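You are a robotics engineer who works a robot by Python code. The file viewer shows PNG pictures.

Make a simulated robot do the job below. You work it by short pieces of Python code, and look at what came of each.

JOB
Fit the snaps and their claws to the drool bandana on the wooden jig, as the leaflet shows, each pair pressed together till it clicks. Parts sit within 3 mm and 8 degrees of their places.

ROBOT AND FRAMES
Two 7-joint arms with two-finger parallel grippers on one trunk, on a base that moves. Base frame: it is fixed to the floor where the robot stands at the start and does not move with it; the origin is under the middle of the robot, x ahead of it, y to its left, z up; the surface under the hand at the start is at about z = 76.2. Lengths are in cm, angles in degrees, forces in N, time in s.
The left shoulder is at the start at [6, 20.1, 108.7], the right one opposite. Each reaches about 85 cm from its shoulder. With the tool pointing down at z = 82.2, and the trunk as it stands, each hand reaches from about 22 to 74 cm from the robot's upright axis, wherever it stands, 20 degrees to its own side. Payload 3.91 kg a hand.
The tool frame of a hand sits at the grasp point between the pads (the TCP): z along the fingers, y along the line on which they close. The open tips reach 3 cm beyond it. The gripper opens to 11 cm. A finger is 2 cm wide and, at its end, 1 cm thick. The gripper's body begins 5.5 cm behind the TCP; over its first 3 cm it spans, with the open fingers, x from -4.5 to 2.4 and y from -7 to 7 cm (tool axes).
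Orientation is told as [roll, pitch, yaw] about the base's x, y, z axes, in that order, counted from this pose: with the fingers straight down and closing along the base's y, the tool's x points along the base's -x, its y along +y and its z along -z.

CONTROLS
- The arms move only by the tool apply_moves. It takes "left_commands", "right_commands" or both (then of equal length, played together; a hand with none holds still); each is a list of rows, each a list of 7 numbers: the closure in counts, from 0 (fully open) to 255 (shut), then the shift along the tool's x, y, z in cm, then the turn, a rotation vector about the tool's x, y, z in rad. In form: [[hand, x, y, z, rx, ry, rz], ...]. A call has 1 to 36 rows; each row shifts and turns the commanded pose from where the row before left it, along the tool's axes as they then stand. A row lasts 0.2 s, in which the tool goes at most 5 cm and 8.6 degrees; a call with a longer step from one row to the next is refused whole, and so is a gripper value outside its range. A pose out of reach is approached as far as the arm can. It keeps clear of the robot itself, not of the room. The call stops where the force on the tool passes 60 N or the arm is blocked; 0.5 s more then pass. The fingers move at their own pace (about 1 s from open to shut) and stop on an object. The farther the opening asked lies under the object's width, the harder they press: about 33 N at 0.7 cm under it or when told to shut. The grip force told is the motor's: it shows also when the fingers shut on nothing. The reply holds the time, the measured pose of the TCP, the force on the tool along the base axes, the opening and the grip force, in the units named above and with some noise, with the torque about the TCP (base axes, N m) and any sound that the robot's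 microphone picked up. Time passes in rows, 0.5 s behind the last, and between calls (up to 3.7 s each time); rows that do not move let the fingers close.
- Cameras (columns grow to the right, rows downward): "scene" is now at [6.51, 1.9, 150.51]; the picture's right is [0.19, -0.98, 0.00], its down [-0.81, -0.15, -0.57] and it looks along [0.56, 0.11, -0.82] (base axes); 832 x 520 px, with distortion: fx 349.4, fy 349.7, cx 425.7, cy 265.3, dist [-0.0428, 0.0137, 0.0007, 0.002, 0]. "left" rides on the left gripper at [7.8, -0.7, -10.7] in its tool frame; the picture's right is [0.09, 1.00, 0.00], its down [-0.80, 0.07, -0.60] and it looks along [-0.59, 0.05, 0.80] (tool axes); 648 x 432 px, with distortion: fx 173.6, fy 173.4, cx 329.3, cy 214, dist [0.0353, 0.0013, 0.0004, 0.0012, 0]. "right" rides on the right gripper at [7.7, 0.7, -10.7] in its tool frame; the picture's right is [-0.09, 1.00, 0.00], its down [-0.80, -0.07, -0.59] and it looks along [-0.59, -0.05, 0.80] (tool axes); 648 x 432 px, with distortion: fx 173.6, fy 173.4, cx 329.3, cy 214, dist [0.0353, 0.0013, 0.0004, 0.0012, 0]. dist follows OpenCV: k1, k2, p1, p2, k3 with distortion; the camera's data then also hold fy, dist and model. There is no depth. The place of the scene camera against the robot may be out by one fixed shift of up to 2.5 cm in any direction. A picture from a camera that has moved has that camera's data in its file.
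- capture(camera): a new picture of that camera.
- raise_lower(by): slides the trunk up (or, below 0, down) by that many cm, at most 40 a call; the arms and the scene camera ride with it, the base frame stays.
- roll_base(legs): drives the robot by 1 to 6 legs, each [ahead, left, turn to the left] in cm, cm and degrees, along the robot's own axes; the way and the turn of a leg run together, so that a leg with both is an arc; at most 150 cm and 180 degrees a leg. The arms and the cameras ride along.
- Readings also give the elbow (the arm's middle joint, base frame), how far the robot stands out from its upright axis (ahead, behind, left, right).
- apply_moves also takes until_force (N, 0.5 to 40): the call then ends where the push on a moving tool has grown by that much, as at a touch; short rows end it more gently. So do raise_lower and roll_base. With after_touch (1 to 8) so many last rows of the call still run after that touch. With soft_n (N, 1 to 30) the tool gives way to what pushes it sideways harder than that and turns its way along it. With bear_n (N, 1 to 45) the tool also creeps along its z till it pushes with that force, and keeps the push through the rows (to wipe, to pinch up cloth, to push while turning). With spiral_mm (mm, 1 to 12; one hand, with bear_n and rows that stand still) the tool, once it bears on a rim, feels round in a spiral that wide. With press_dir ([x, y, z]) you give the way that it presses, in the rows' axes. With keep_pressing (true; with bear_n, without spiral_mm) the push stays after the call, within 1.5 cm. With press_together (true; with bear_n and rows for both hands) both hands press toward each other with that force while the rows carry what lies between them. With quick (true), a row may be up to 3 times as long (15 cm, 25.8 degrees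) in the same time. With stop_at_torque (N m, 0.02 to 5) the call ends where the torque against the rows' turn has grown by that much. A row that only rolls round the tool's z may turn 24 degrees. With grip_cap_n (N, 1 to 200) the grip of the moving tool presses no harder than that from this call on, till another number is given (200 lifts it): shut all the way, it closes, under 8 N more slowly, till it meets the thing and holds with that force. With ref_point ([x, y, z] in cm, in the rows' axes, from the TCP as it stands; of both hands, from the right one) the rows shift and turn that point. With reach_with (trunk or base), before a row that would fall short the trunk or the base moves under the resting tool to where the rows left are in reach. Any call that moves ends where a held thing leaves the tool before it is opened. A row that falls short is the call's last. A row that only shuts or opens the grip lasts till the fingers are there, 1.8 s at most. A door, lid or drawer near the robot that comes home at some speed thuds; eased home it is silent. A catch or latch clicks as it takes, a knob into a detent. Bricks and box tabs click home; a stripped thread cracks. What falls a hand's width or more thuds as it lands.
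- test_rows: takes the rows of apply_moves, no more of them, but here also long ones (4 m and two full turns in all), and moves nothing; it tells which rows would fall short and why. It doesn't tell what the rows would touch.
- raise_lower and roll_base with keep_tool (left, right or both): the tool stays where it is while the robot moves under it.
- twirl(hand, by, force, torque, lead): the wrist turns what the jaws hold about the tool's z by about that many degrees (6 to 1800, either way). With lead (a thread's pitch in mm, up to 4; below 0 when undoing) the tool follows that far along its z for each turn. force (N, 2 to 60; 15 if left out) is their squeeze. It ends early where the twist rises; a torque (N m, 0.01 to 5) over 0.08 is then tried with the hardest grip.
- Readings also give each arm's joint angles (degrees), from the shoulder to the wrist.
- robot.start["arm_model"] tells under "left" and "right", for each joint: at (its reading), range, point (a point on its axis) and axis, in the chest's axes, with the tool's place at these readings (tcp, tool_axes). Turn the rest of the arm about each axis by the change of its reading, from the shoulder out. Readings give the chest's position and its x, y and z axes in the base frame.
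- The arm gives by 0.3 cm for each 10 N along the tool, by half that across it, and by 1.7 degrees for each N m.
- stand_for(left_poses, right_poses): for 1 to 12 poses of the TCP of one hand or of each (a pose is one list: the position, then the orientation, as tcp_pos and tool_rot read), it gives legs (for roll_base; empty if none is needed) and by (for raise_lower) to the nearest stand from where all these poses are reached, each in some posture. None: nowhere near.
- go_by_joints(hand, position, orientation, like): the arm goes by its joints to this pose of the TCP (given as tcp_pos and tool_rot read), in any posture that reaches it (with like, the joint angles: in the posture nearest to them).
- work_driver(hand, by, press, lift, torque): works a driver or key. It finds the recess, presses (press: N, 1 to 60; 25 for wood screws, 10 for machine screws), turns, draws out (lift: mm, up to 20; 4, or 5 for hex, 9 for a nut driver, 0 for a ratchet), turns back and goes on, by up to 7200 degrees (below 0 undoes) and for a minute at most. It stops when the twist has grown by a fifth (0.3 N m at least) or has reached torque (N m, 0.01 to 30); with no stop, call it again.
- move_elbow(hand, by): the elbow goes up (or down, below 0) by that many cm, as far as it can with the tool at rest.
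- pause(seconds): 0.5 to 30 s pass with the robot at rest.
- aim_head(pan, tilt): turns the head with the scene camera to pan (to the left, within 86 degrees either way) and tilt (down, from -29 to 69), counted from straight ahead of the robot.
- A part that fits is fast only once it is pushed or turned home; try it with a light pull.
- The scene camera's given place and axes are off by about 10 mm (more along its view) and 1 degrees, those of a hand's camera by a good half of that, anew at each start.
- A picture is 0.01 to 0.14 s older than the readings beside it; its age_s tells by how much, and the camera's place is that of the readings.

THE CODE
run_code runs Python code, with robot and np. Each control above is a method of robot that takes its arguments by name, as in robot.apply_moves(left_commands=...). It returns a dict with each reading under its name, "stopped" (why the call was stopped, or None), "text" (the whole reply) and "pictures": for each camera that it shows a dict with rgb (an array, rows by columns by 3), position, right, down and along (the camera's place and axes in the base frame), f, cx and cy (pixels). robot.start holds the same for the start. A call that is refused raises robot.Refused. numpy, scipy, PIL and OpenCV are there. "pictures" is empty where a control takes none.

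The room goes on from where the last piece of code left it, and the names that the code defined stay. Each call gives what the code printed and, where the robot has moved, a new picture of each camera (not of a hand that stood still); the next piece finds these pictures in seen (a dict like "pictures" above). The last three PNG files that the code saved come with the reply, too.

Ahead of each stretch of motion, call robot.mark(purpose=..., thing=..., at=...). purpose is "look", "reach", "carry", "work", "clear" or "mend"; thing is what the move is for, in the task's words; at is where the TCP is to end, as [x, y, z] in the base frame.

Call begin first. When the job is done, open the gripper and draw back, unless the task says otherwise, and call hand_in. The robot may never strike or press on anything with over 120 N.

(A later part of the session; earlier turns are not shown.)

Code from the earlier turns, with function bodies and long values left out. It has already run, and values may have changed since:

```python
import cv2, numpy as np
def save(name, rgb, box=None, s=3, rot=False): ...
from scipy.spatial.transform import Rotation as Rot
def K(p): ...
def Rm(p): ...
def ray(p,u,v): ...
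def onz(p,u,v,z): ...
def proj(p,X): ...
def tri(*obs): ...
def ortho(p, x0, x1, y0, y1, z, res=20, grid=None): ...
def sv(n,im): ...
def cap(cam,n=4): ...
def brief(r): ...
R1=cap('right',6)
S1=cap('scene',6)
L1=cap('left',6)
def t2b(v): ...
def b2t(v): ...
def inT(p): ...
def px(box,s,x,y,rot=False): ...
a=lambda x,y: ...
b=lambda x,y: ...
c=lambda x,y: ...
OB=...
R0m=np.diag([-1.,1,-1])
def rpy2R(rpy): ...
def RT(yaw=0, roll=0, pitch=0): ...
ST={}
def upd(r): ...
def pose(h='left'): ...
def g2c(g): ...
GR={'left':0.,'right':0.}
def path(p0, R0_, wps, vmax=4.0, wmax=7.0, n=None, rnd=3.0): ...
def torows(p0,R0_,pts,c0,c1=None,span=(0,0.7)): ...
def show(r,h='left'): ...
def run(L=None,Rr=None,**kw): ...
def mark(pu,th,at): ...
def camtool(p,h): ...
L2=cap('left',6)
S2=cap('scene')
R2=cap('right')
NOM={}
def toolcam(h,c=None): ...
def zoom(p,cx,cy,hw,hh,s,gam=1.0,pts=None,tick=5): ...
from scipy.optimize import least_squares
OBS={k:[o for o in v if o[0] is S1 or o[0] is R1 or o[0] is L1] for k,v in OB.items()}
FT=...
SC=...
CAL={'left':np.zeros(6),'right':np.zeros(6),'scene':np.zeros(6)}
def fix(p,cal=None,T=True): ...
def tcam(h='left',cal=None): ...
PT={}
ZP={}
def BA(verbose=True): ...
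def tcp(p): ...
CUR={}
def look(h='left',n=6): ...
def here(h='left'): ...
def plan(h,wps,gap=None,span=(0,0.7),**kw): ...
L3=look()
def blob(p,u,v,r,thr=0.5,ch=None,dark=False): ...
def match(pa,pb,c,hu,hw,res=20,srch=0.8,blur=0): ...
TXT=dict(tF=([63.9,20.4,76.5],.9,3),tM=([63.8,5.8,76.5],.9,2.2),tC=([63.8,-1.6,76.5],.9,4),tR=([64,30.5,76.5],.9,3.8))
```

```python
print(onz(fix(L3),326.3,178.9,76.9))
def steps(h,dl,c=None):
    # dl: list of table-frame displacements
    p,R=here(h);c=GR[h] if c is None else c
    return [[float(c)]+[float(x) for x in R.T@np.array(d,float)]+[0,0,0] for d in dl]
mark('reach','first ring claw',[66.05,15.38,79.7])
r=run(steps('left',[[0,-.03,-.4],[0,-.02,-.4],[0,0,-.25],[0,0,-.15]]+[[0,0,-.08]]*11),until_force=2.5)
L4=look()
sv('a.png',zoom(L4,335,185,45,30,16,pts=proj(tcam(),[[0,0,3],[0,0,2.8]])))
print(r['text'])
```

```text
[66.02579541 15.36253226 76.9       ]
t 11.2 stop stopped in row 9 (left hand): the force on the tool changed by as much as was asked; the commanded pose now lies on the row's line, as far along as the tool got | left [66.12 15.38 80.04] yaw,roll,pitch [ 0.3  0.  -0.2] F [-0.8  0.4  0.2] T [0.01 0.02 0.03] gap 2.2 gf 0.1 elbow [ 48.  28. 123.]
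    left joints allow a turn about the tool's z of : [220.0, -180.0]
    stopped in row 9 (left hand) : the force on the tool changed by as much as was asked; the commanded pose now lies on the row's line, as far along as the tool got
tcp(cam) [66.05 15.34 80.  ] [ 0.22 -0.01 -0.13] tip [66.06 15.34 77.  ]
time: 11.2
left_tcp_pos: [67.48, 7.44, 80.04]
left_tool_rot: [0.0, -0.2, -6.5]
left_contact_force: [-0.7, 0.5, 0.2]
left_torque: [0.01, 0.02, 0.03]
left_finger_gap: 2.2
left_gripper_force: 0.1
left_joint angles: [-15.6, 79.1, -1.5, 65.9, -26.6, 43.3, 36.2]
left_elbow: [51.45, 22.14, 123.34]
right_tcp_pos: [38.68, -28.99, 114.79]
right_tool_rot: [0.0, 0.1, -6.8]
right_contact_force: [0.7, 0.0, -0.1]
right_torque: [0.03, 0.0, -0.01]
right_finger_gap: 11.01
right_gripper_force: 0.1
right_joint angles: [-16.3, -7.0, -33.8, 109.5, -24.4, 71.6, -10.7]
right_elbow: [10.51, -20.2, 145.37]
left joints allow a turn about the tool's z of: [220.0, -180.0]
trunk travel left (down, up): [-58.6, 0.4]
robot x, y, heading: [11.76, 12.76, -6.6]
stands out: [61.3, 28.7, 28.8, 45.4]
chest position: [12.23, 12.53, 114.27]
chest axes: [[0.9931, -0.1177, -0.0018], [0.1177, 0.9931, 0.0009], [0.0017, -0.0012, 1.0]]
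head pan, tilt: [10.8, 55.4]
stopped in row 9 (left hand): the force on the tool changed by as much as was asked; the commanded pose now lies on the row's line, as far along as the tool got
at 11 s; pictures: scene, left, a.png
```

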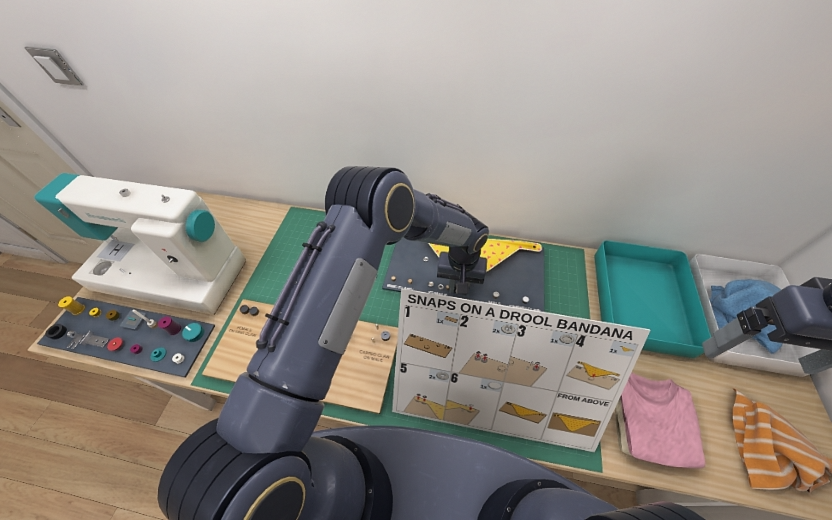

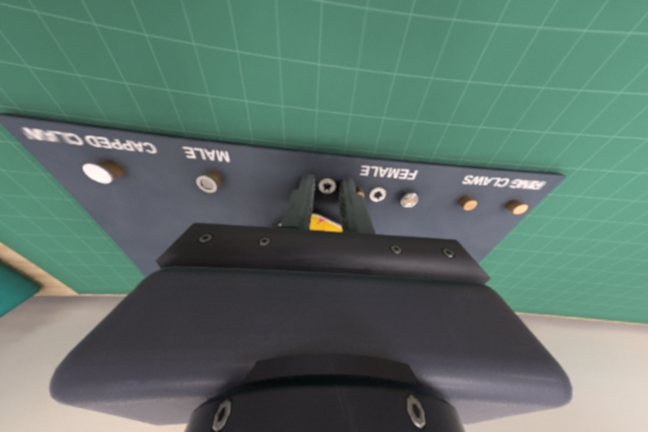

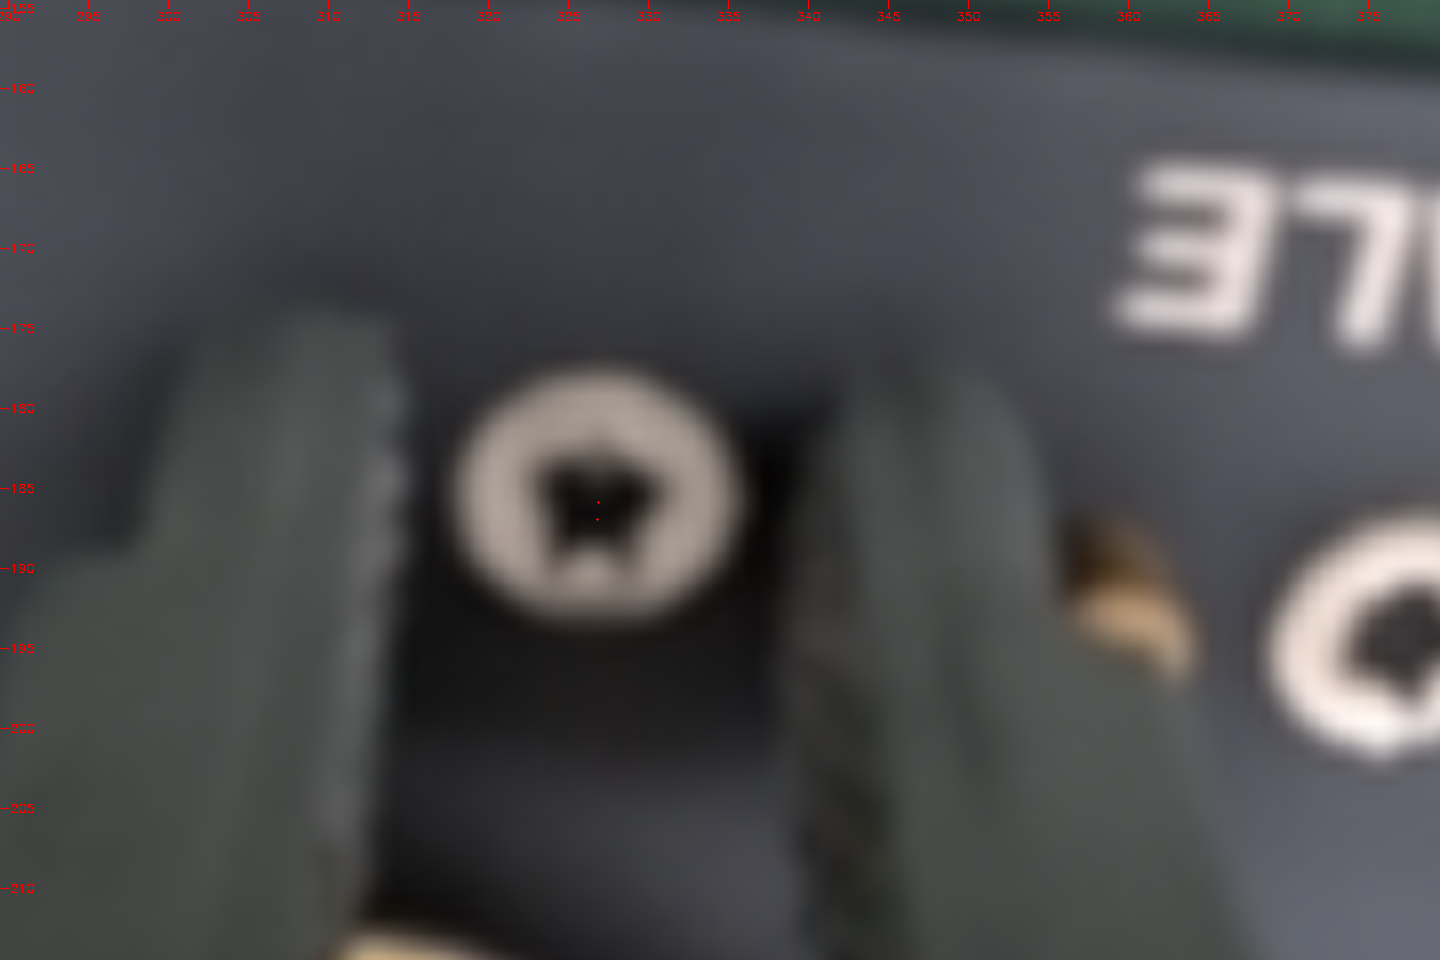

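```python
c0=GR['left']
r=run([[c0,0,0,0,0,0,0]]*3+[[255,0,0,0,0,0,0]]*2,bear_n=2,grip_cap_n=14)
L5=look()
sv('a.png',zoom(L5,335,185,45,30,16,pts=proj(tcam(),[[0,0,3],[0,0,2.8]])))
print(blob(L5,327,186,11))
```

```text
t 13.1 stop None | left [66.15 15.32 79.93] yaw,roll,pitch [ 0.1 -0.   0.2] F [-1.4  0.4  3.4] T [-0.05 -0.03 -0.03] gap 1.4 gf 12.1 elbow [ 48.  28. 123.]
    left_mean force : [-0.24, -0.2, 2.31]
    right_mean force : [-0.15, 0.0, 0.13]
    left joints allow a turn about the tool's z of : [220.0, -180.0]
tcp(cam) [66.08 15.3  79.92] [ 0.28 -0.07  0.17] tip [66.07 15.29 76.92]
(np.float64(326.4150036431347), np.float64(184.69538333873058), np.float64(17.5), np.float64(15.0))
at 13 s; pictures: scene, left, a.png
```

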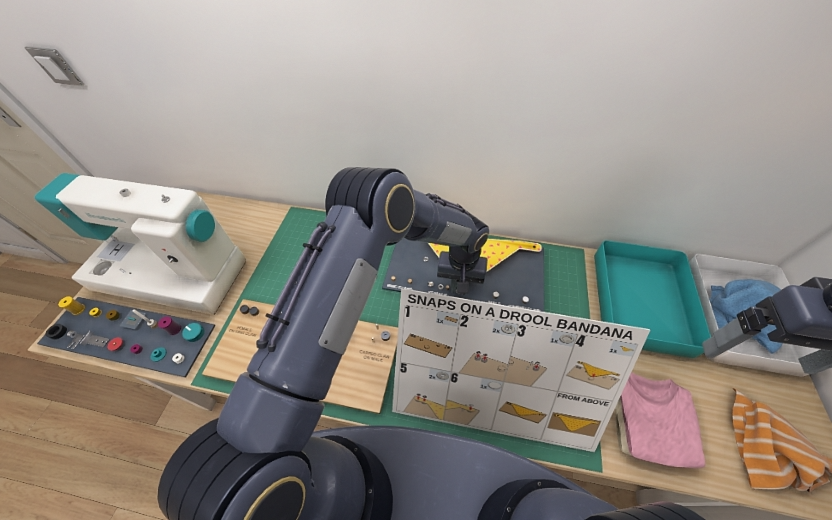

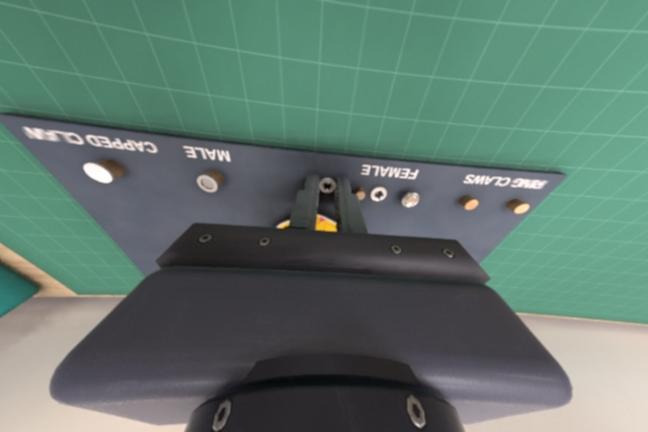

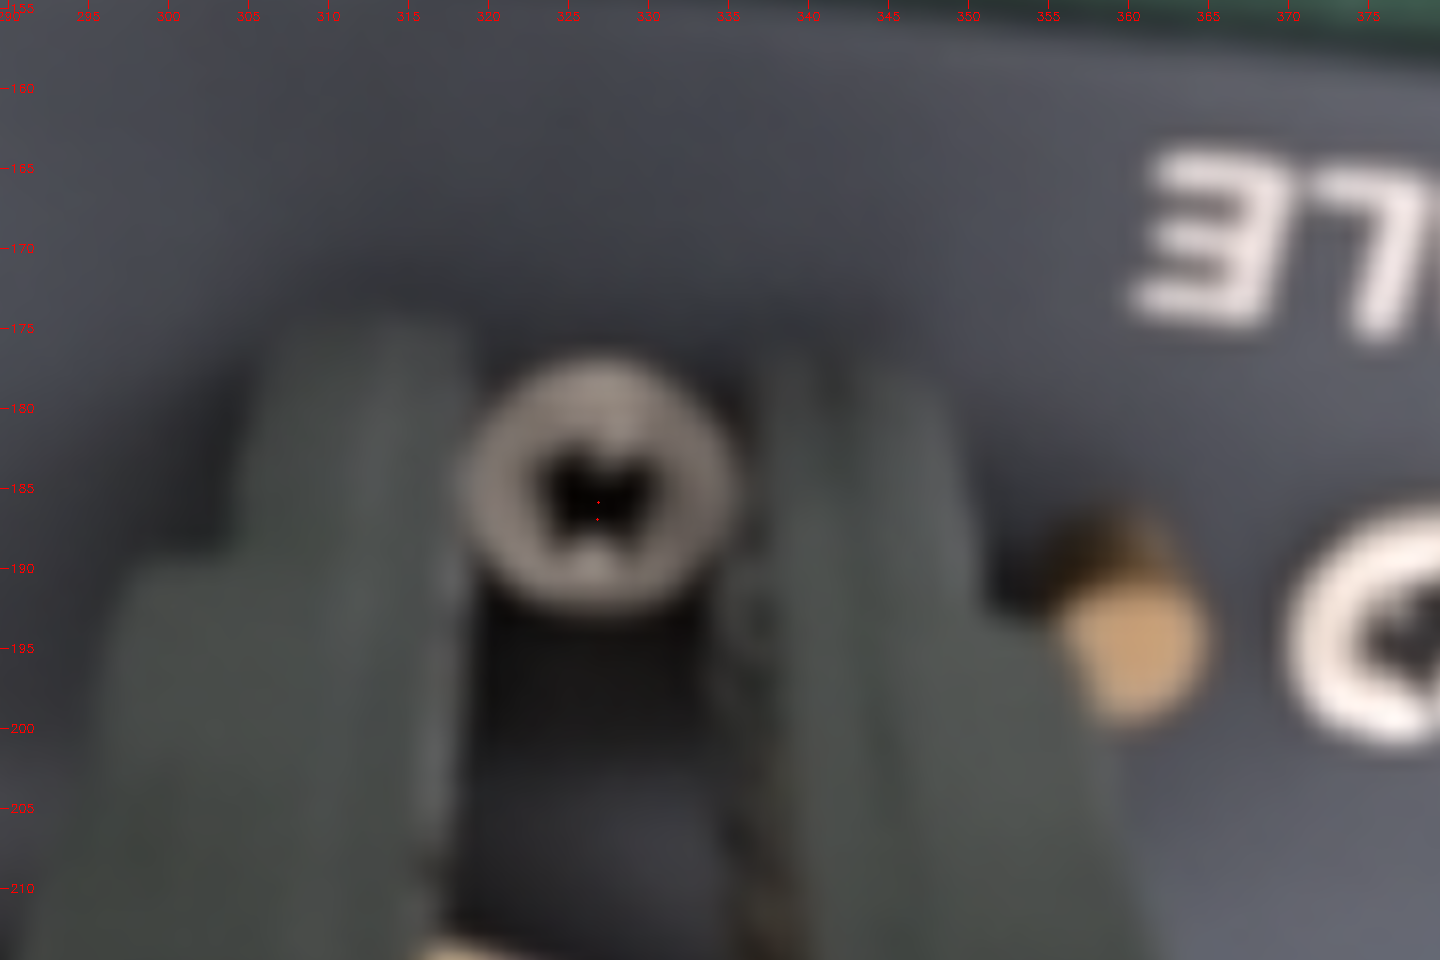

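```python
OBS['die1']=[(S1,244.3,308.6),(R1,580.5,104.5),(L1,386.8,127.6)]
OBS['die2']=[(S1,253.7,310.6),(R1,566.5,106.3),(L1,375.3,126.8)]
for k in('die1','die2'): print(k,tri(*[(fix(o[0]),)+o[1:] for o in OBS[k]]))
print('wheel',tri((fix(S2),203,226),(fix(L1),445,222)))
mark('carry','first ring claw',[50.3,64.8,84])
r=run(plan('left',[([66.08,15.3,85],RT()),([62,38,87],RT()),([50.3,64.8,86],RT()),([50.3,64.8,84],RT())],rnd=5))
L6=look()
sv('a.png',zoom(L6,340,180,45,30,16,pts=proj(tcam(),[[0,0,3],[0,0,2.8]])))
```

```text
die1 (array([50.16925854, 67.14489134, 78.44756988]), [0.05, 0.12, 0.07])
die2 (array([50.22026325, 64.78696787, 78.22450915]), [0.1, 0.11, 0.04])
wheel (array([62.99425216, 78.12063404, 92.49306163]), [0.29, 0.29])
t 17.5 stop None | left [50.33 64.88 83.9 ] yaw,roll,pitch [ 0.   0.  -0.4] F [ 0.2 -1.5 -0.5] T [ 0.02 -0.04 -0.01] gap 1.4 gf 12.3 elbow [ 34.  58. 130.]
    left joints allow a turn about the tool's z of : [170.0, -260.0]
tcp(cam) [50.26 64.85 83.97] [ 0.17 -0.04 -0.31] tip [50.28 64.85 80.97]
at 18 s; pictures: scene, left, a.png
```

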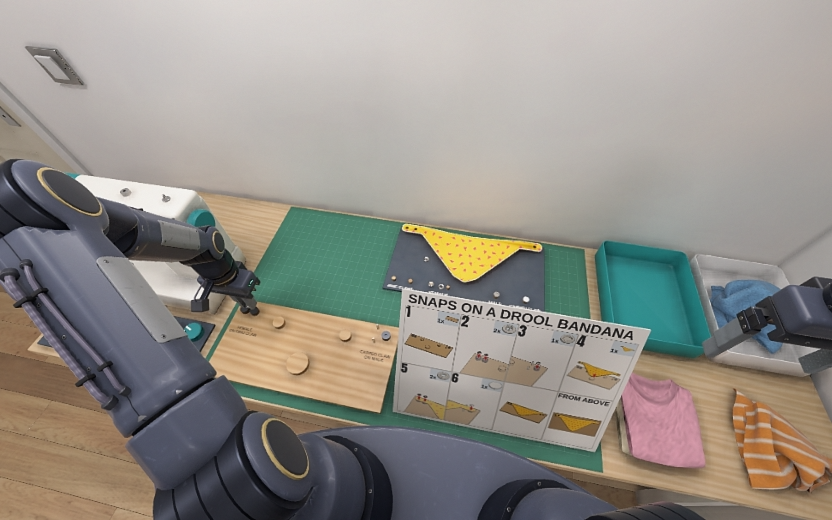

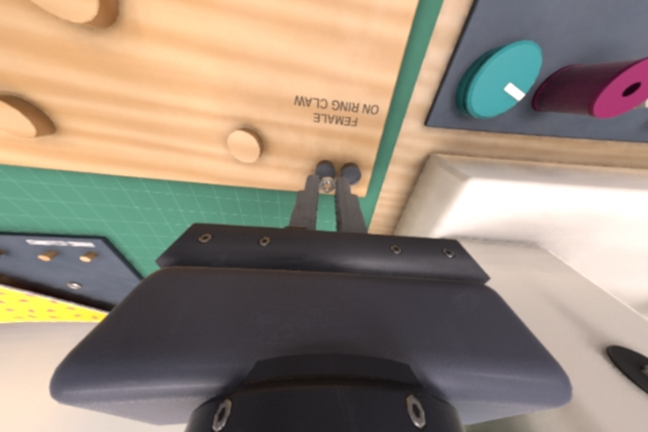

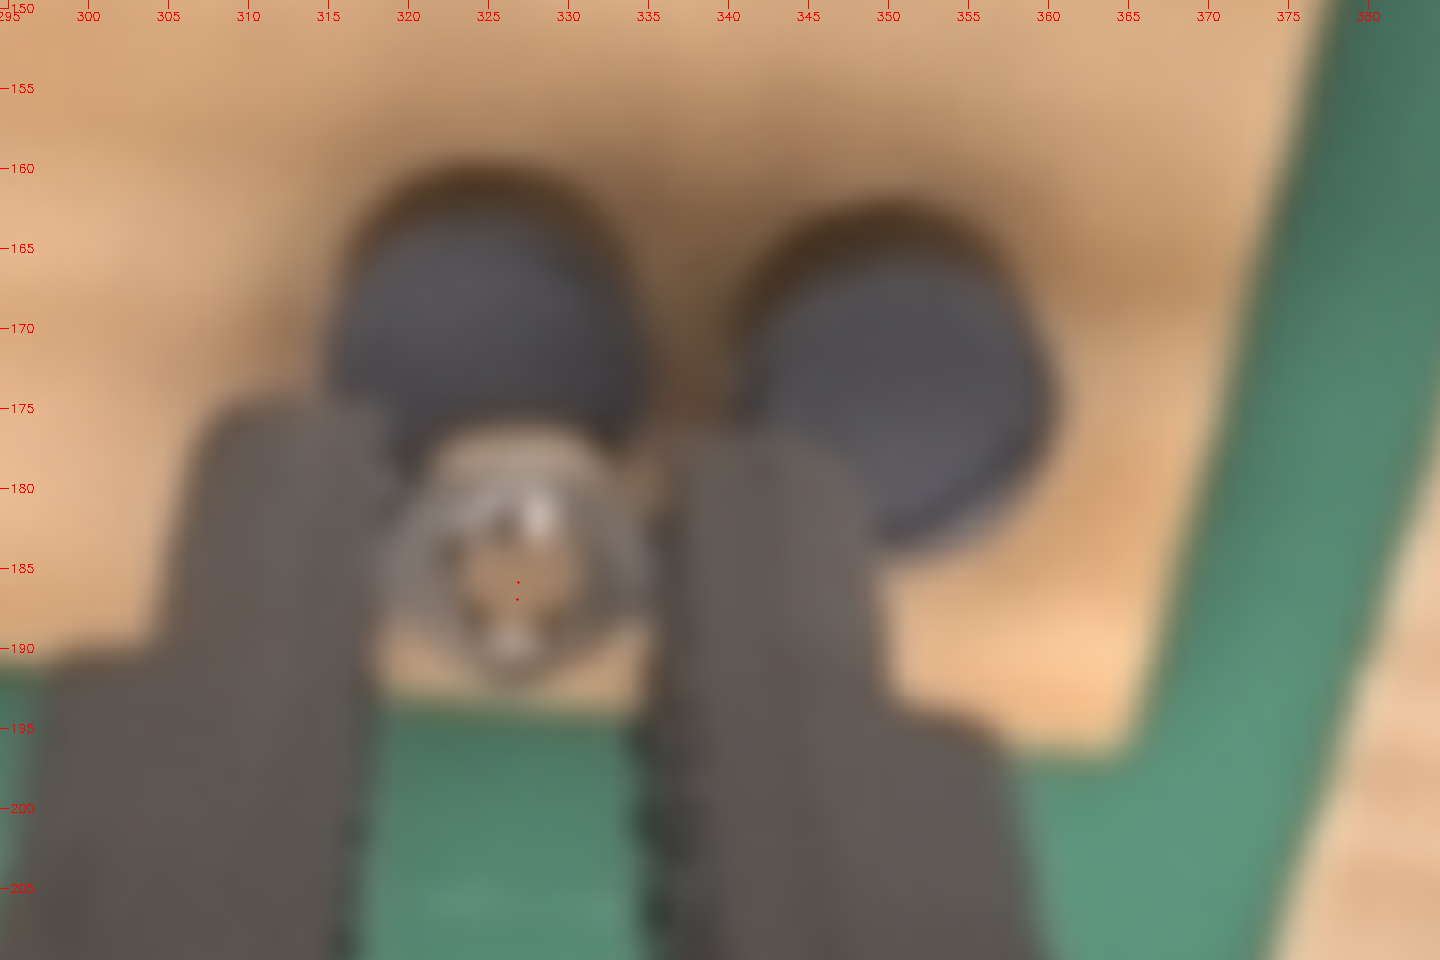

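```python
S3=look('scene',8)
def circ(c,r,n=40): 
    a=np.linspace(0,2*np.pi,n,endpoint=False);return np.array(c)+np.c_[r*np.cos(a),r*np.sin(a),0*a]
def samp(p,uv):
    uv=np.asarray(uv,np.float32);return cv2.remap(p['rgb'].astype(np.float32),uv[...,0].reshape(1,-1),uv[...,1].reshape(1,-1),cv2.INTER_CUBIC).reshape(uv.shape[:-1]+(3,))
def fitcirc(q,c,r,angs,dr=.3,ch=(1/3,1/3,1/3),sign=0,fixr=False,it=2):
    # q: calibrated picture; edge points along radii on plane z=c[2]
    c=np.array(c,float);angs=np.radians(angs)
    for _ in range(it):
        rr=np.linspace(r-dr,r+dr,61);E=[]
        for a_ in angs:
            d=np.array([np.cos(a_),np.sin(a_),0]);v=samp(q,proj(q,c+rr[:,None]*d))@np.array(ch)
            g=np.gradient(cv2.GaussianBlur(v.reshape(1,-1),(0,0),3,borderType=cv2.BORDER_REPLICATE).ravel());g=np.abs(g) if sign==0 else np.maximum(g*sign,0)
            w=np.maximum(g-.6*g.max(),0)+1e-9;E.append(c+(w*rr).sum()/w.sum()*d)
        E=np.array(E)
        s=least_squares(lambda x:np.hypot(E[:,0]-x[0],E[:,1]-x[1])-(r if fixr else x[2]),[c[0],c[1],r],loss='soft_l1',f_scale=.02)
        c[:2]=s.x[:2];r=r if fixr else s.x[2]
    return c.round(3),round(r,3),np.sqrt((s.fun**2).mean()).round(3)
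c_=[45.0,65.2,77.3]
OBS['tJL']=[(L6,)+tuple(proj(fix(L6),c_)[0])]
for p in (L1,R1,S1):
    uv,q,d=match(L6,p,c_,1.5,3.8,blur=2);OBS['tJL'].append((p,)+uv);print(round(q,2),d.round(2))
print(tri(*[(fix(o[0]),)+o[1:] for o in OBS['tJL']]))
sv('a.png',np.vstack([ortho(fix(p),46.5,52.5,55,70,78.2,70,1) for p in (L6,L1,R1,S1)]))
a=ortho(fix(L6),48.3,52.3,63,69,78.2,250,.5);sv('b.png',np.clip(a.astype(float)*2.5-70,0,255).astype(np.uint8))
sv('c.png',ortho(fix(S3),62,90,-8,38,78.3,35,2))
```

```text
0.9 [-0.08  0.01  0.  ]
0.91 [-0.02 -0.02  0.  ]
0.88 [-0.02  0.23  0.  ]
(array([44.95683627, 65.22513264, 77.37132443]), [0.05, 0.05, 0.09, 0.14])
at 18 s; pictures: a.png, b.png, c.png
```

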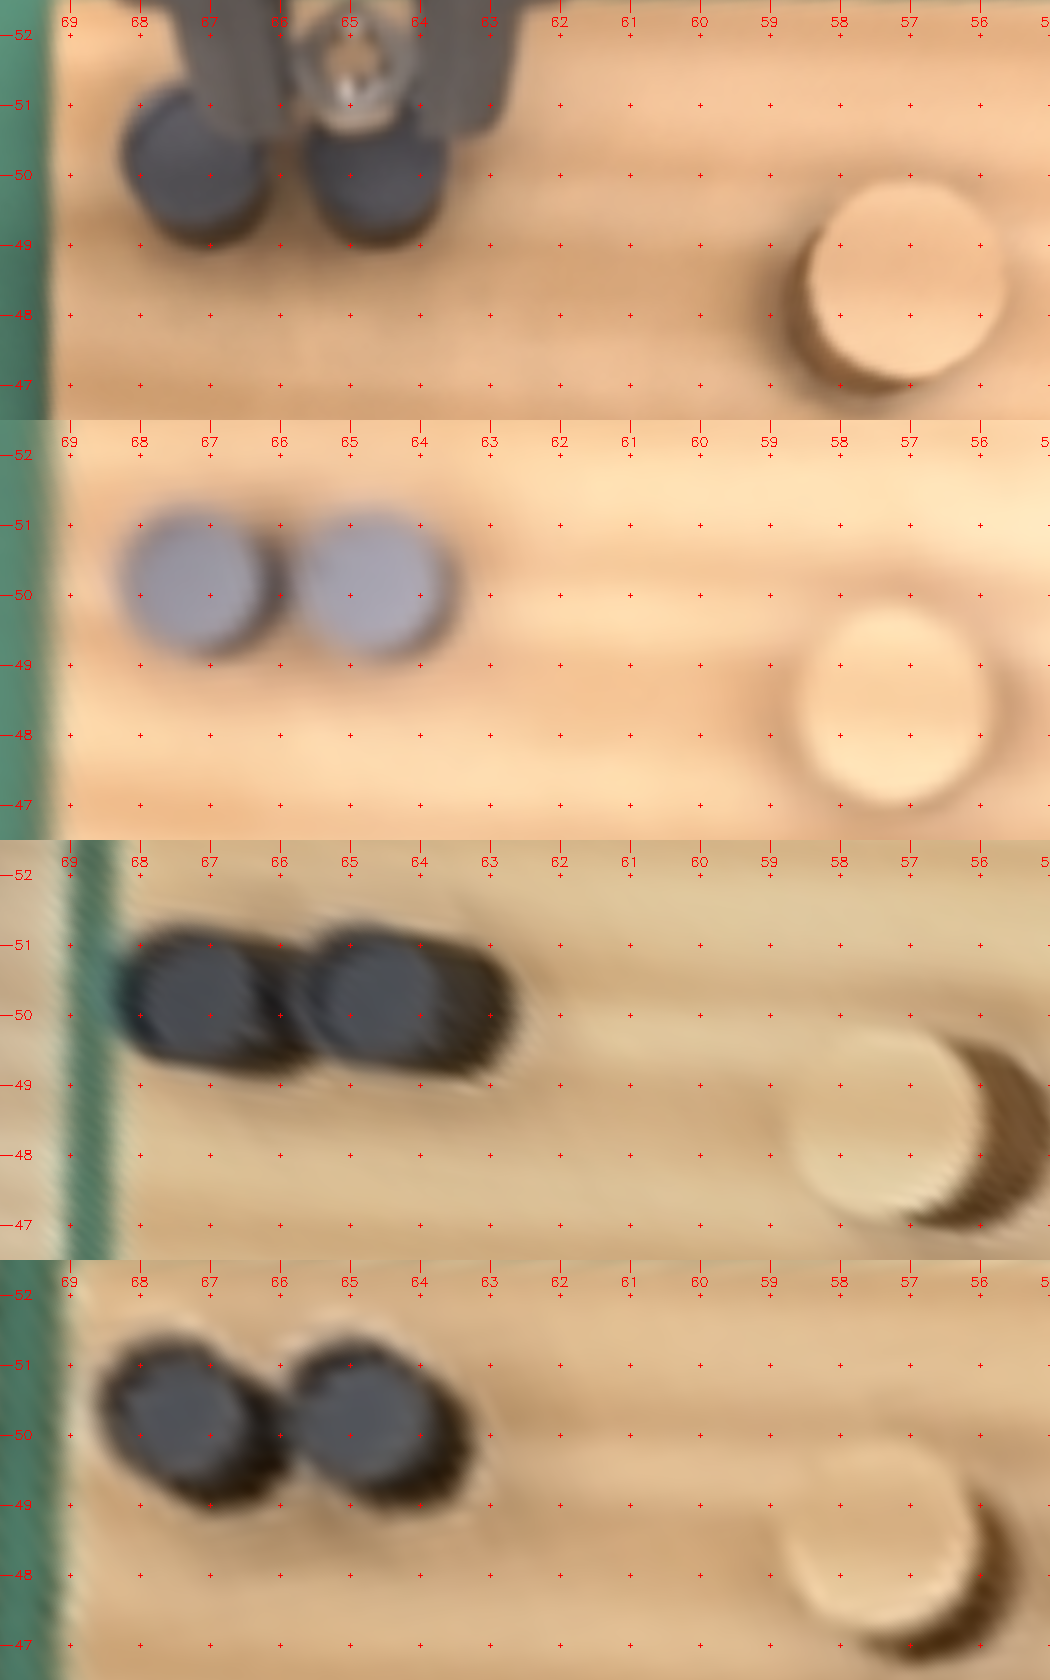

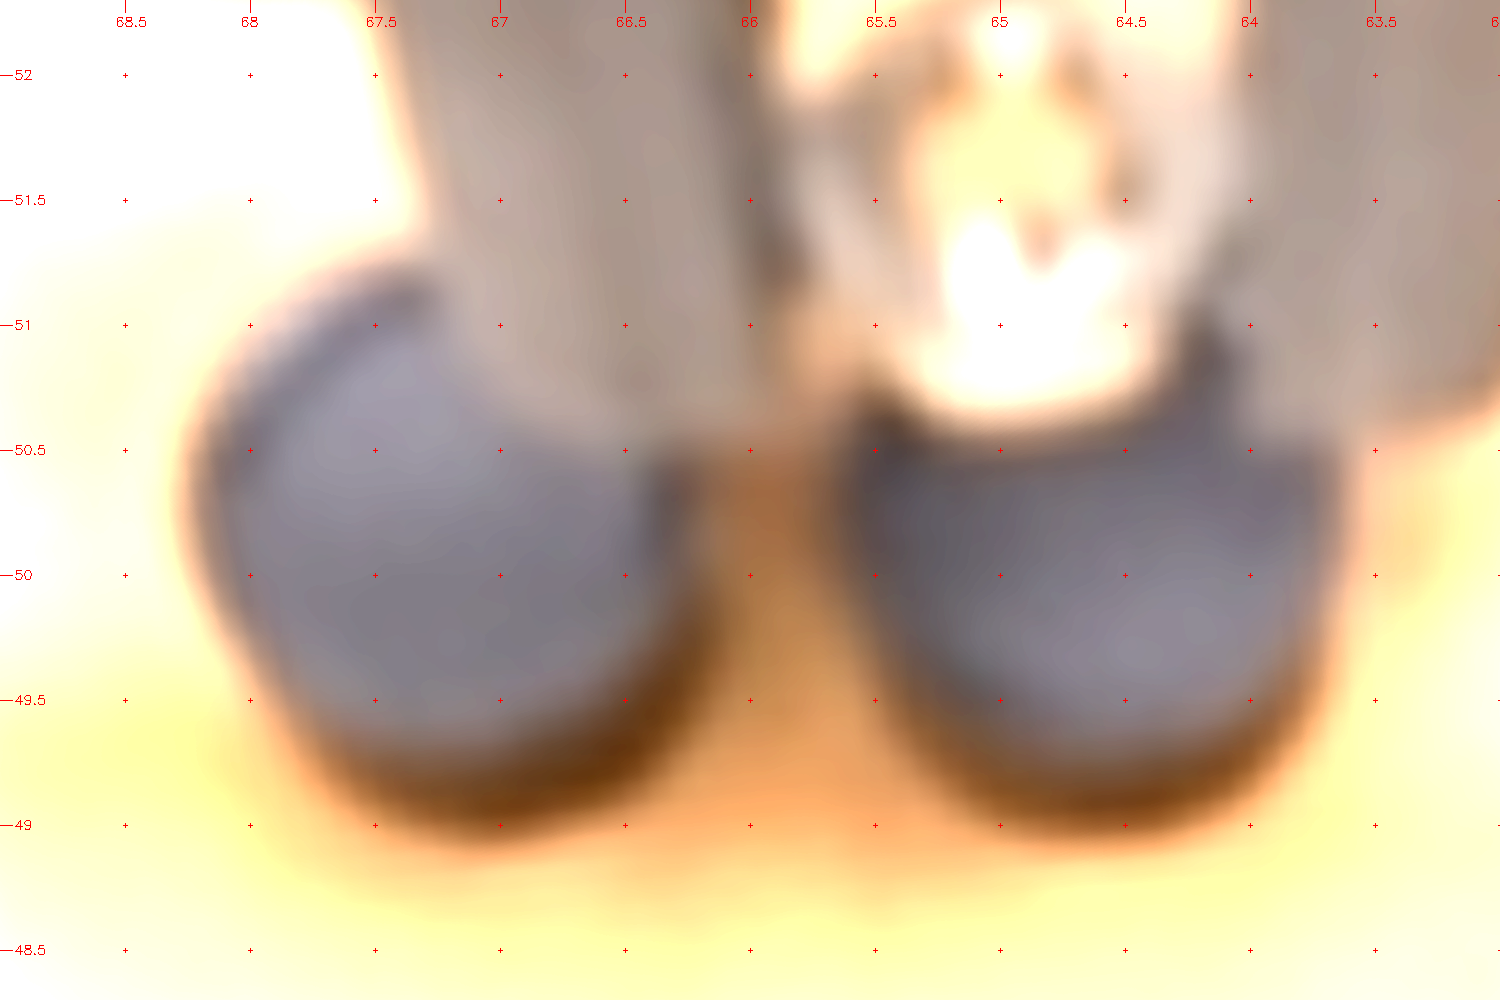

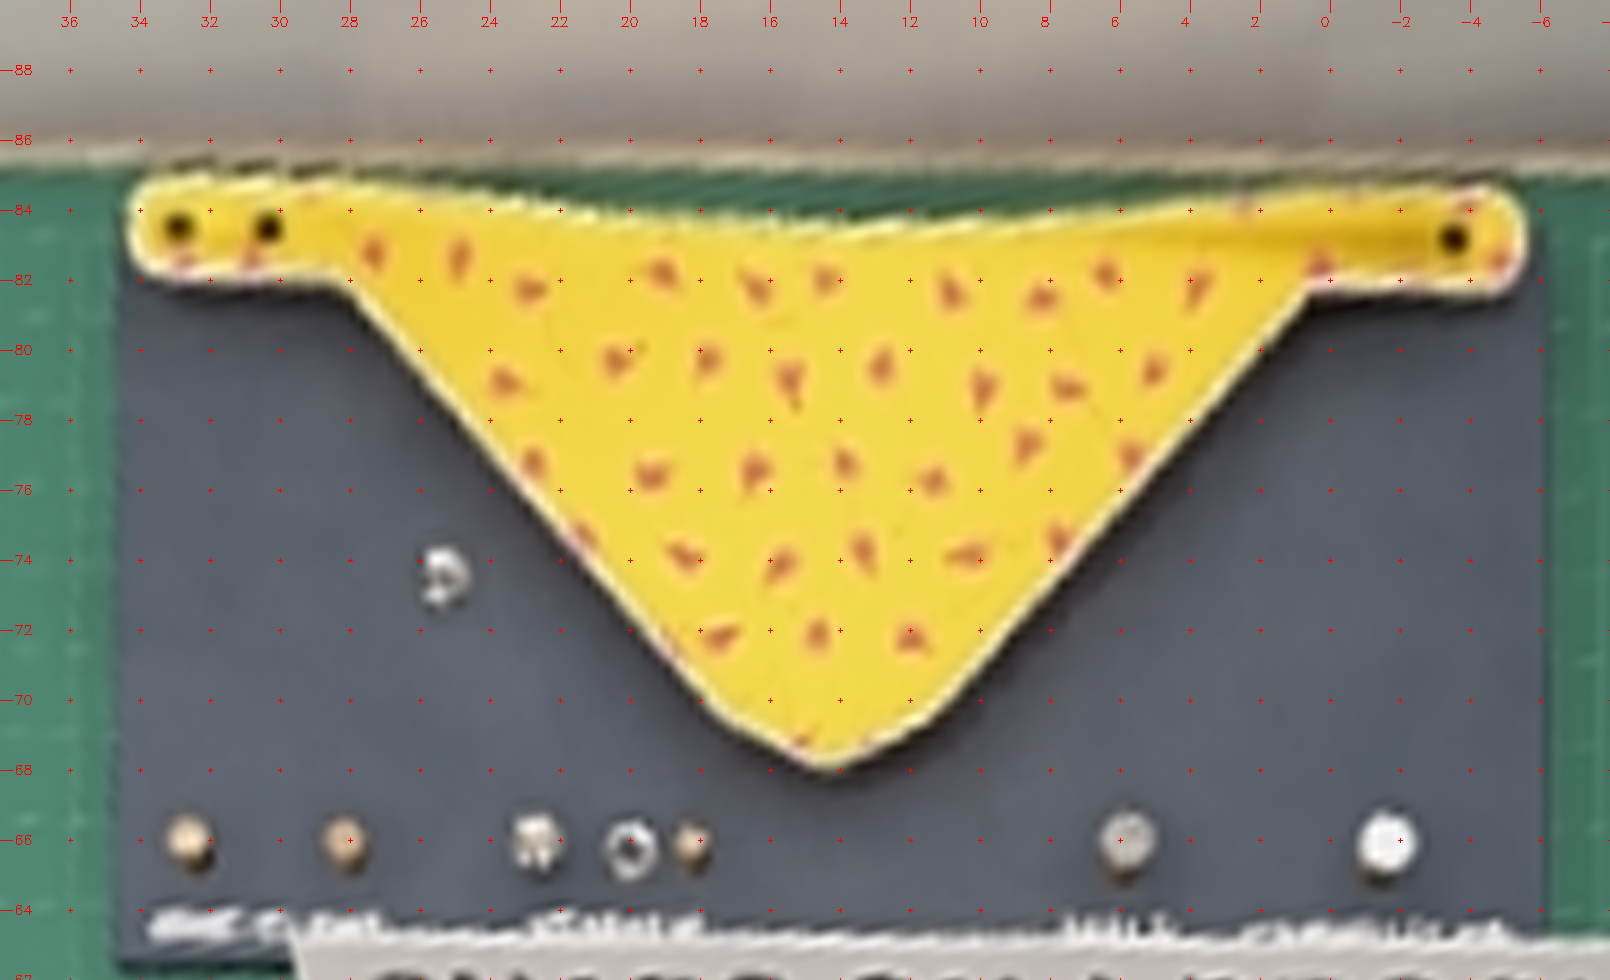

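```python
BR=(-1,0,1)
print(fitcirc(fix(L6),[50.28,67.24,78.25],1.0,np.arange(20,115,8),sign=1,fixr=True))
print(fitcirc(fix(L6),[50.28,67.24,78.25],1.0,np.arange(20,270,8),ch=BR,sign=-1))
print(fitcirc(fix(L6),[50.28,64.65,78.25],1.0,np.arange(90,275,8),ch=BR,sign=-1))
print('base',fitcirc(fix(L6),[50.28,64.65,77.4],1.0,np.arange(100,265,8),sign=1),fitcirc(fix(L6),[50.28,67.25,77.4],1.0,np.arange(115,275,8),sign=1))
off=onz(tcam(),326.4,184.7,3.04);print('ring in tool',off)
def tgt(xy,ztip,R,off):
    p=np.array([xy[0],xy[1],ztip])-R@np.array([off[0],off[1],3.0]);return p
T_=tgt([50.26,64.65],78.85,RT(),off)
mark('carry','first ring claw',T_-[0,0,.5])
r=run(plan('left',[(T_,RT())],vmax=1.2))
L7=look()
a=ortho(fix(L7),48.3,52.3,63,69,78.25,250,.5);sv('b.png',np.clip(a.astype(float)*1.8-40,0,255).astype(np.uint8))
print(match(L6,L7,[45,65.2,77.37],1.5,3.8)[1:],match(L6,L7,[48.5,57.1,78.45],1.8,1.8)[1:])
t,R=tcp(L7);print('ring at',t+R@off)
print('base',fitcirc(fix(L7),[50.28,64.65,77.4],1.0,np.arange(130,235,8),sign=1,fixr=True),fitcirc(fix(L7),[50.28,67.24,78.25],1.0,np.arange(20,115,8),sign=1,fixr=True))
```

```text
(array([50.277, 67.276, 78.25 ]), 1.0, np.float64(0.021))
(array([50.281, 67.215, 78.25 ]), np.float64(1.067), np.float64(0.028))
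(array([50.15 , 64.617, 78.25 ]), np.float64(1.005), np.float64(0.025))
base (array([50.2  , 64.615, 77.4  ]), np.float64(1.012), np.float64(0.008)) (array([50.221, 67.194, 77.4  ]), np.float64(1.021), np.float64(0.008))
ring in tool [ 0.09271056 -0.05095415  3.04      ]
t 18.6 stop None | left [50.36 64.75 81.78] yaw,roll,pitch [-0.4 -0.1 -0.4] F [-0.4  0.8 -0.5] T [-0.03  0.01 -0.01] gap 1.4 gf 12.0 elbow [ 35.  59. 128.]
    left joints allow a turn about the tool's z of : [170.0, -260.0]
tcp(cam) [50.29 64.65 81.74] [-0.34 -0.12 -0.19] tip [50.3  64.65 78.74]
(np.float32(0.95725864), array([-0.04416505,  0.00541156,  0.        ])) (np.float32(0.9927067), array([-0.0925883 ,  0.09166053,  0.        ]))
ring at [50.20739492 64.59786369 78.70072826]
base (array([50.08 , 64.636, 77.4  ]), 1.0, np.float64(0.009)) (array([50.193, 67.247, 78.25 ]), 1.0, np.float64(0.016))
at 19 s; pictures: scene, left, b.png
```

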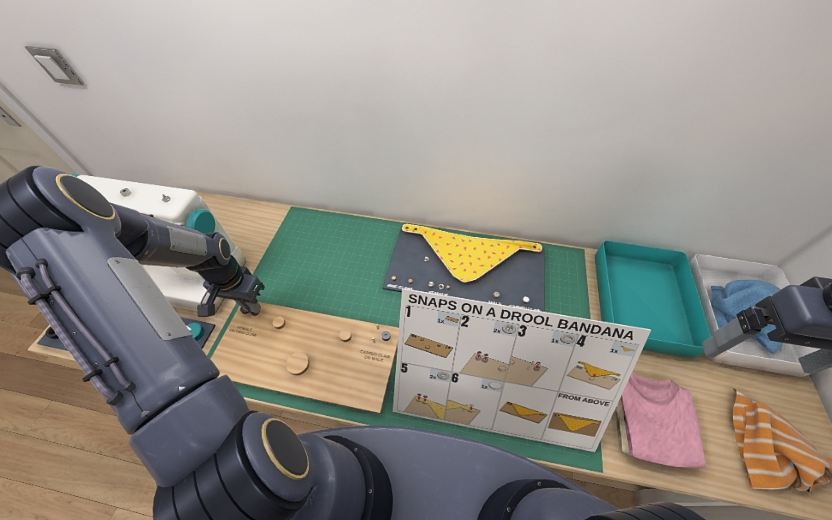

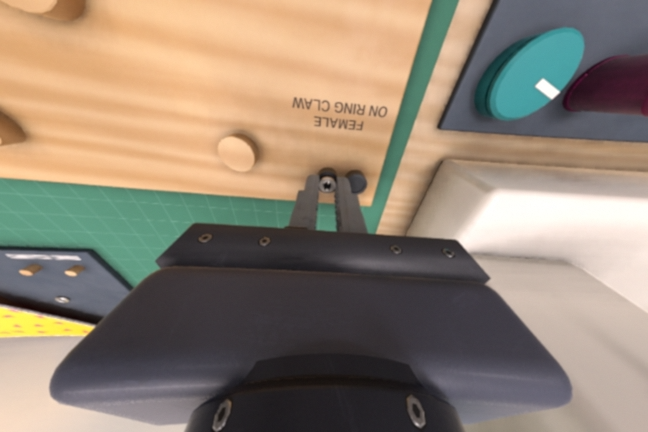

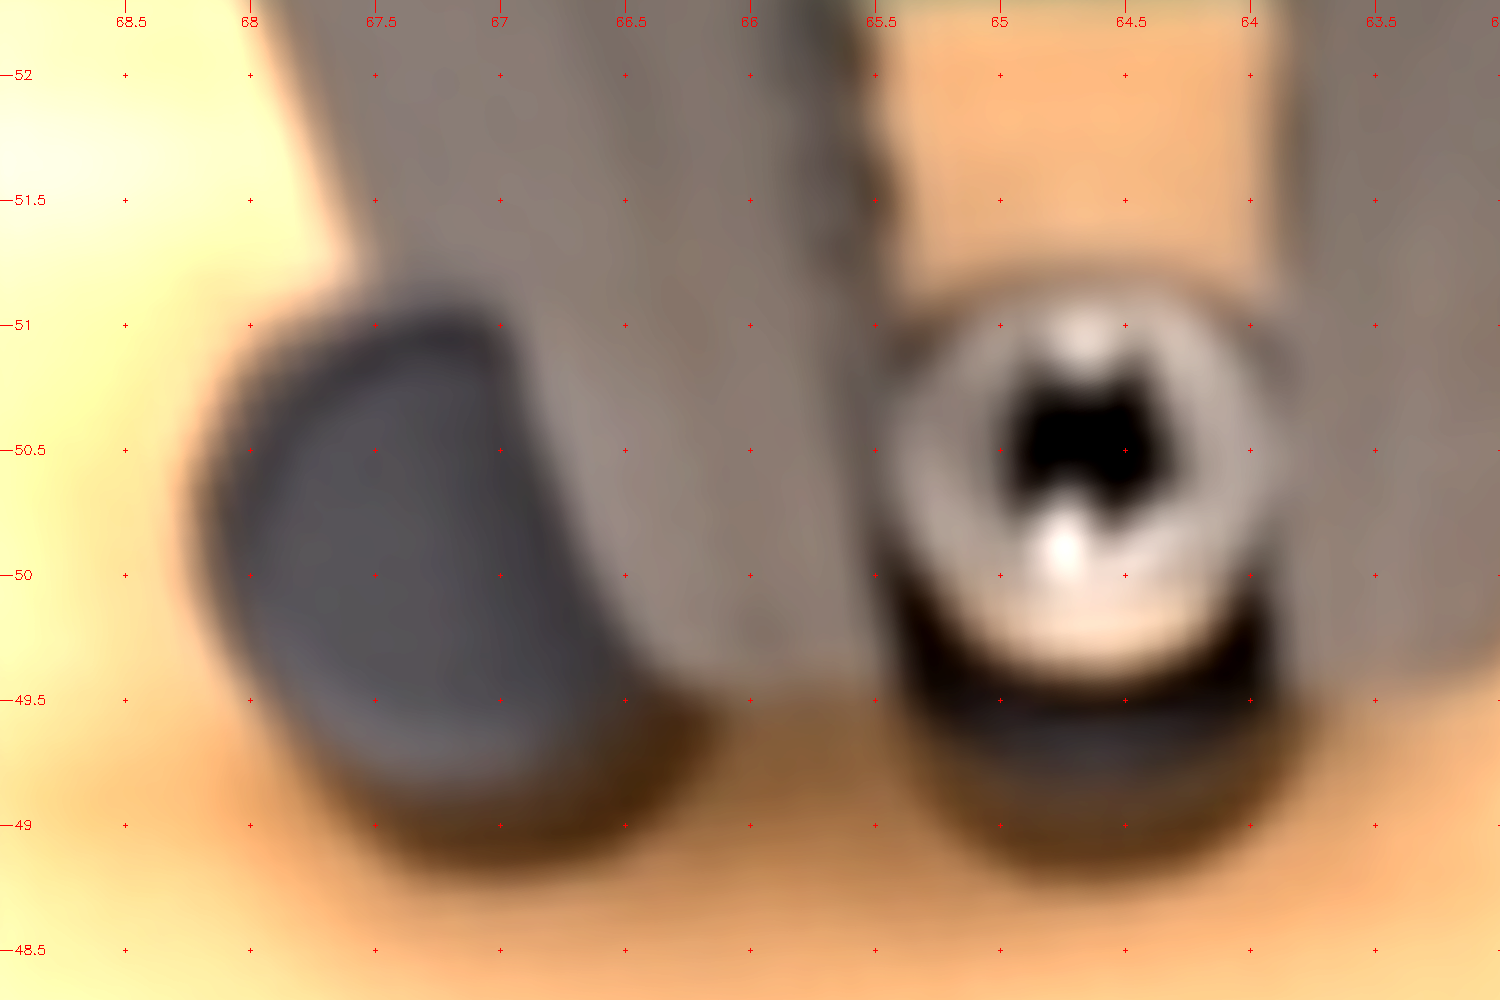

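```python
r=run(steps('left',[[-.05,.03,-.1]]+[[0,0,-.06]]*14),until_force=2)
L8=look()
def vw(p,c,z,hu=2,hw=3,g=1.8,o=-40,res=250):
    a=ortho(fix(p),c[0]-hu,c[0]+hu,c[1]-hw,c[1]+hw,z,res,.5);return np.clip(a.astype(float)*g+o,0,255).astype(np.uint8)
t,R=tcp(L8);print('ring at',t+R@off)
sv('b.png',vw(L8,[50.3,66],78.25))
print('base',fitcirc(fix(L8),[50.28,64.65,77.4],1.0,np.arange(130,235,8),sign=1,fixr=True),fitcirc(fix(L8),[50.28,67.24,78.25],1.0,np.arange(20,115,8),sign=1,fixr=True))
```

```text
t 20.3 stop stopped in row 6 (left hand): the force on the tool changed by as much as was asked; the commanded pose now lies on the row's line, as far along as the tool got | left [50.3  64.83 81.49] yaw,roll,pitch [-0.4 -0.1 -0.4] F [-0.4 -0.1 -0.5] T [-0.    0.03  0.  ] gap 1.4 gf 12.6 elbow [ 35.  59. 129.]
    left joints allow a turn about the tool's z of : [170.0, -260.0]
    stopped in row 6 (left hand) : the force on the tool changed by as much as was asked; the commanded pose now lies on the row's line, as far along as the tool got
tcp(cam) [50.33 64.63 81.59] [-0.36 -0.21 -0.24] tip [50.34 64.62 78.59]
ring at [50.24999667 64.56636166 78.54598279]
base (array([50.19 , 64.506, 77.4  ]), 1.0, np.float64(0.005)) (array([50.323, 67.131, 78.25 ]), 1.0, np.float64(0.056))
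at 20 s; pictures: scene, b.png
```

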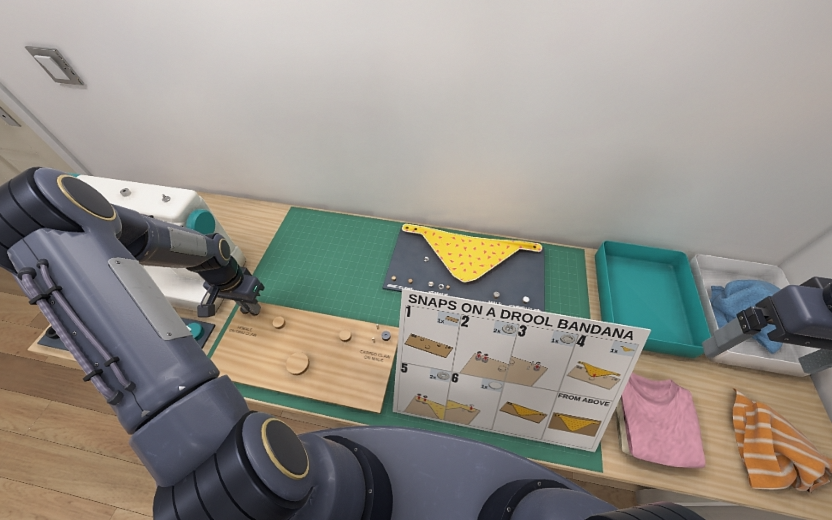

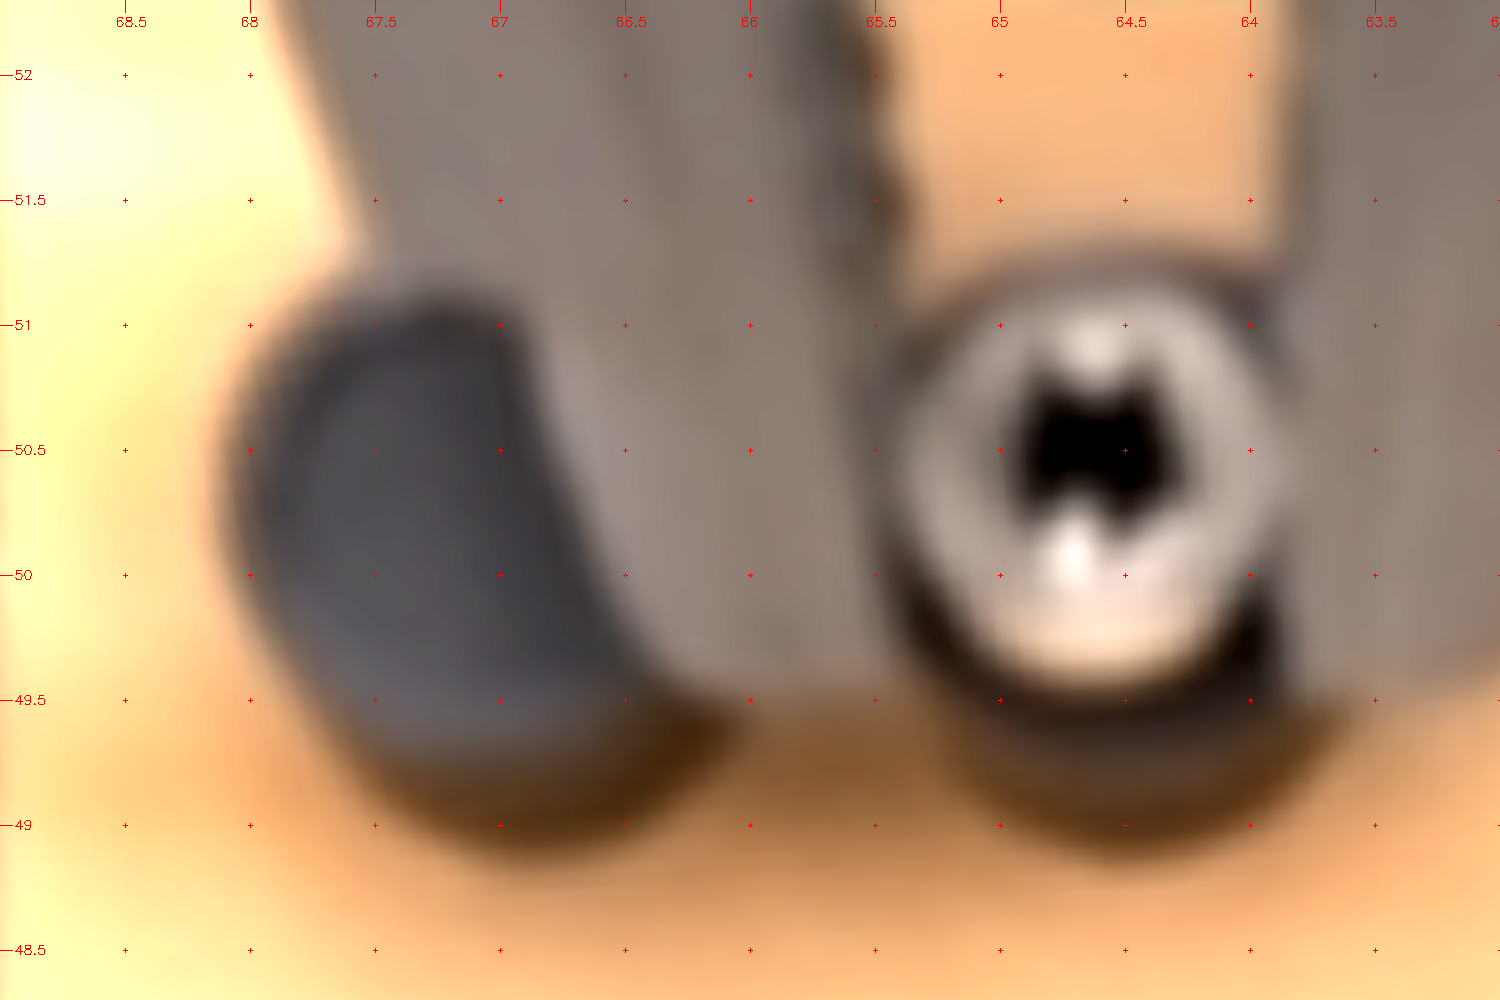

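```python
r=run(steps('left',[[0,-.05,0]]+[[0,0,0]]*2),bear_n=1.5)
L9=look()
t,R=tcp(L9);X=t+R@off;print('ring at',X)
zt=t[2]-3.14
sv('b.png',vw(L9,[50.3,66],zt))
print(zt,'base',fitcirc(fix(L9),[50.2,64.6,zt-.95],1.0,np.arange(130,235,8),sign=1,fixr=True),fitcirc(fix(L9),[50.2,67.2,zt-.95],1.0,np.arange(130,235,8),sign=1,fixr=True),fitcirc(fix(L9),[50.2,67.2,zt],1.0,np.arange(40,115,8),sign=1,fixr=True),fitcirc(fix(L9),[50.2,67.2,zt],1.0,np.arange(150,220,8),ch=(0,0,1),sign=-1,fixr=True,dr=.2))
```

```text
t 21.0 stop None | left [50.33 64.78 81.58] yaw,roll,pitch [-0.4 -0.  -0.3] F [0.2 0.5 1.9] T [0.03 0.   0.01] gap 1.4 gf 12.6 elbow [ 34.  59. 129.]
    left_mean force : [-0.07, 0.32, 1.45]
    right_mean force : [-0.1, 0.2, -0.33]
    left joints allow a turn about the tool's z of : [170.0, -260.0]
tcp(cam) [50.36 64.63 81.62] [-0.39 -0.1  -0.33] tip [50.38 64.62 78.62]
ring at [50.28340072 64.57019978 78.57870544]
78.47909133956735 base (array([50.184, 64.565, 77.529]), 1.0, np.float64(0.019)) (array([50.194, 67.088, 77.529]), 1.0, np.float64(0.006)) (array([50.26 , 67.138, 78.479]), 1.0, np.float64(0.005)) (array([50.222, 67.057, 78.479]), 1.0, np.float64(0.009))
at 21 s; pictures: scene, b.png
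```

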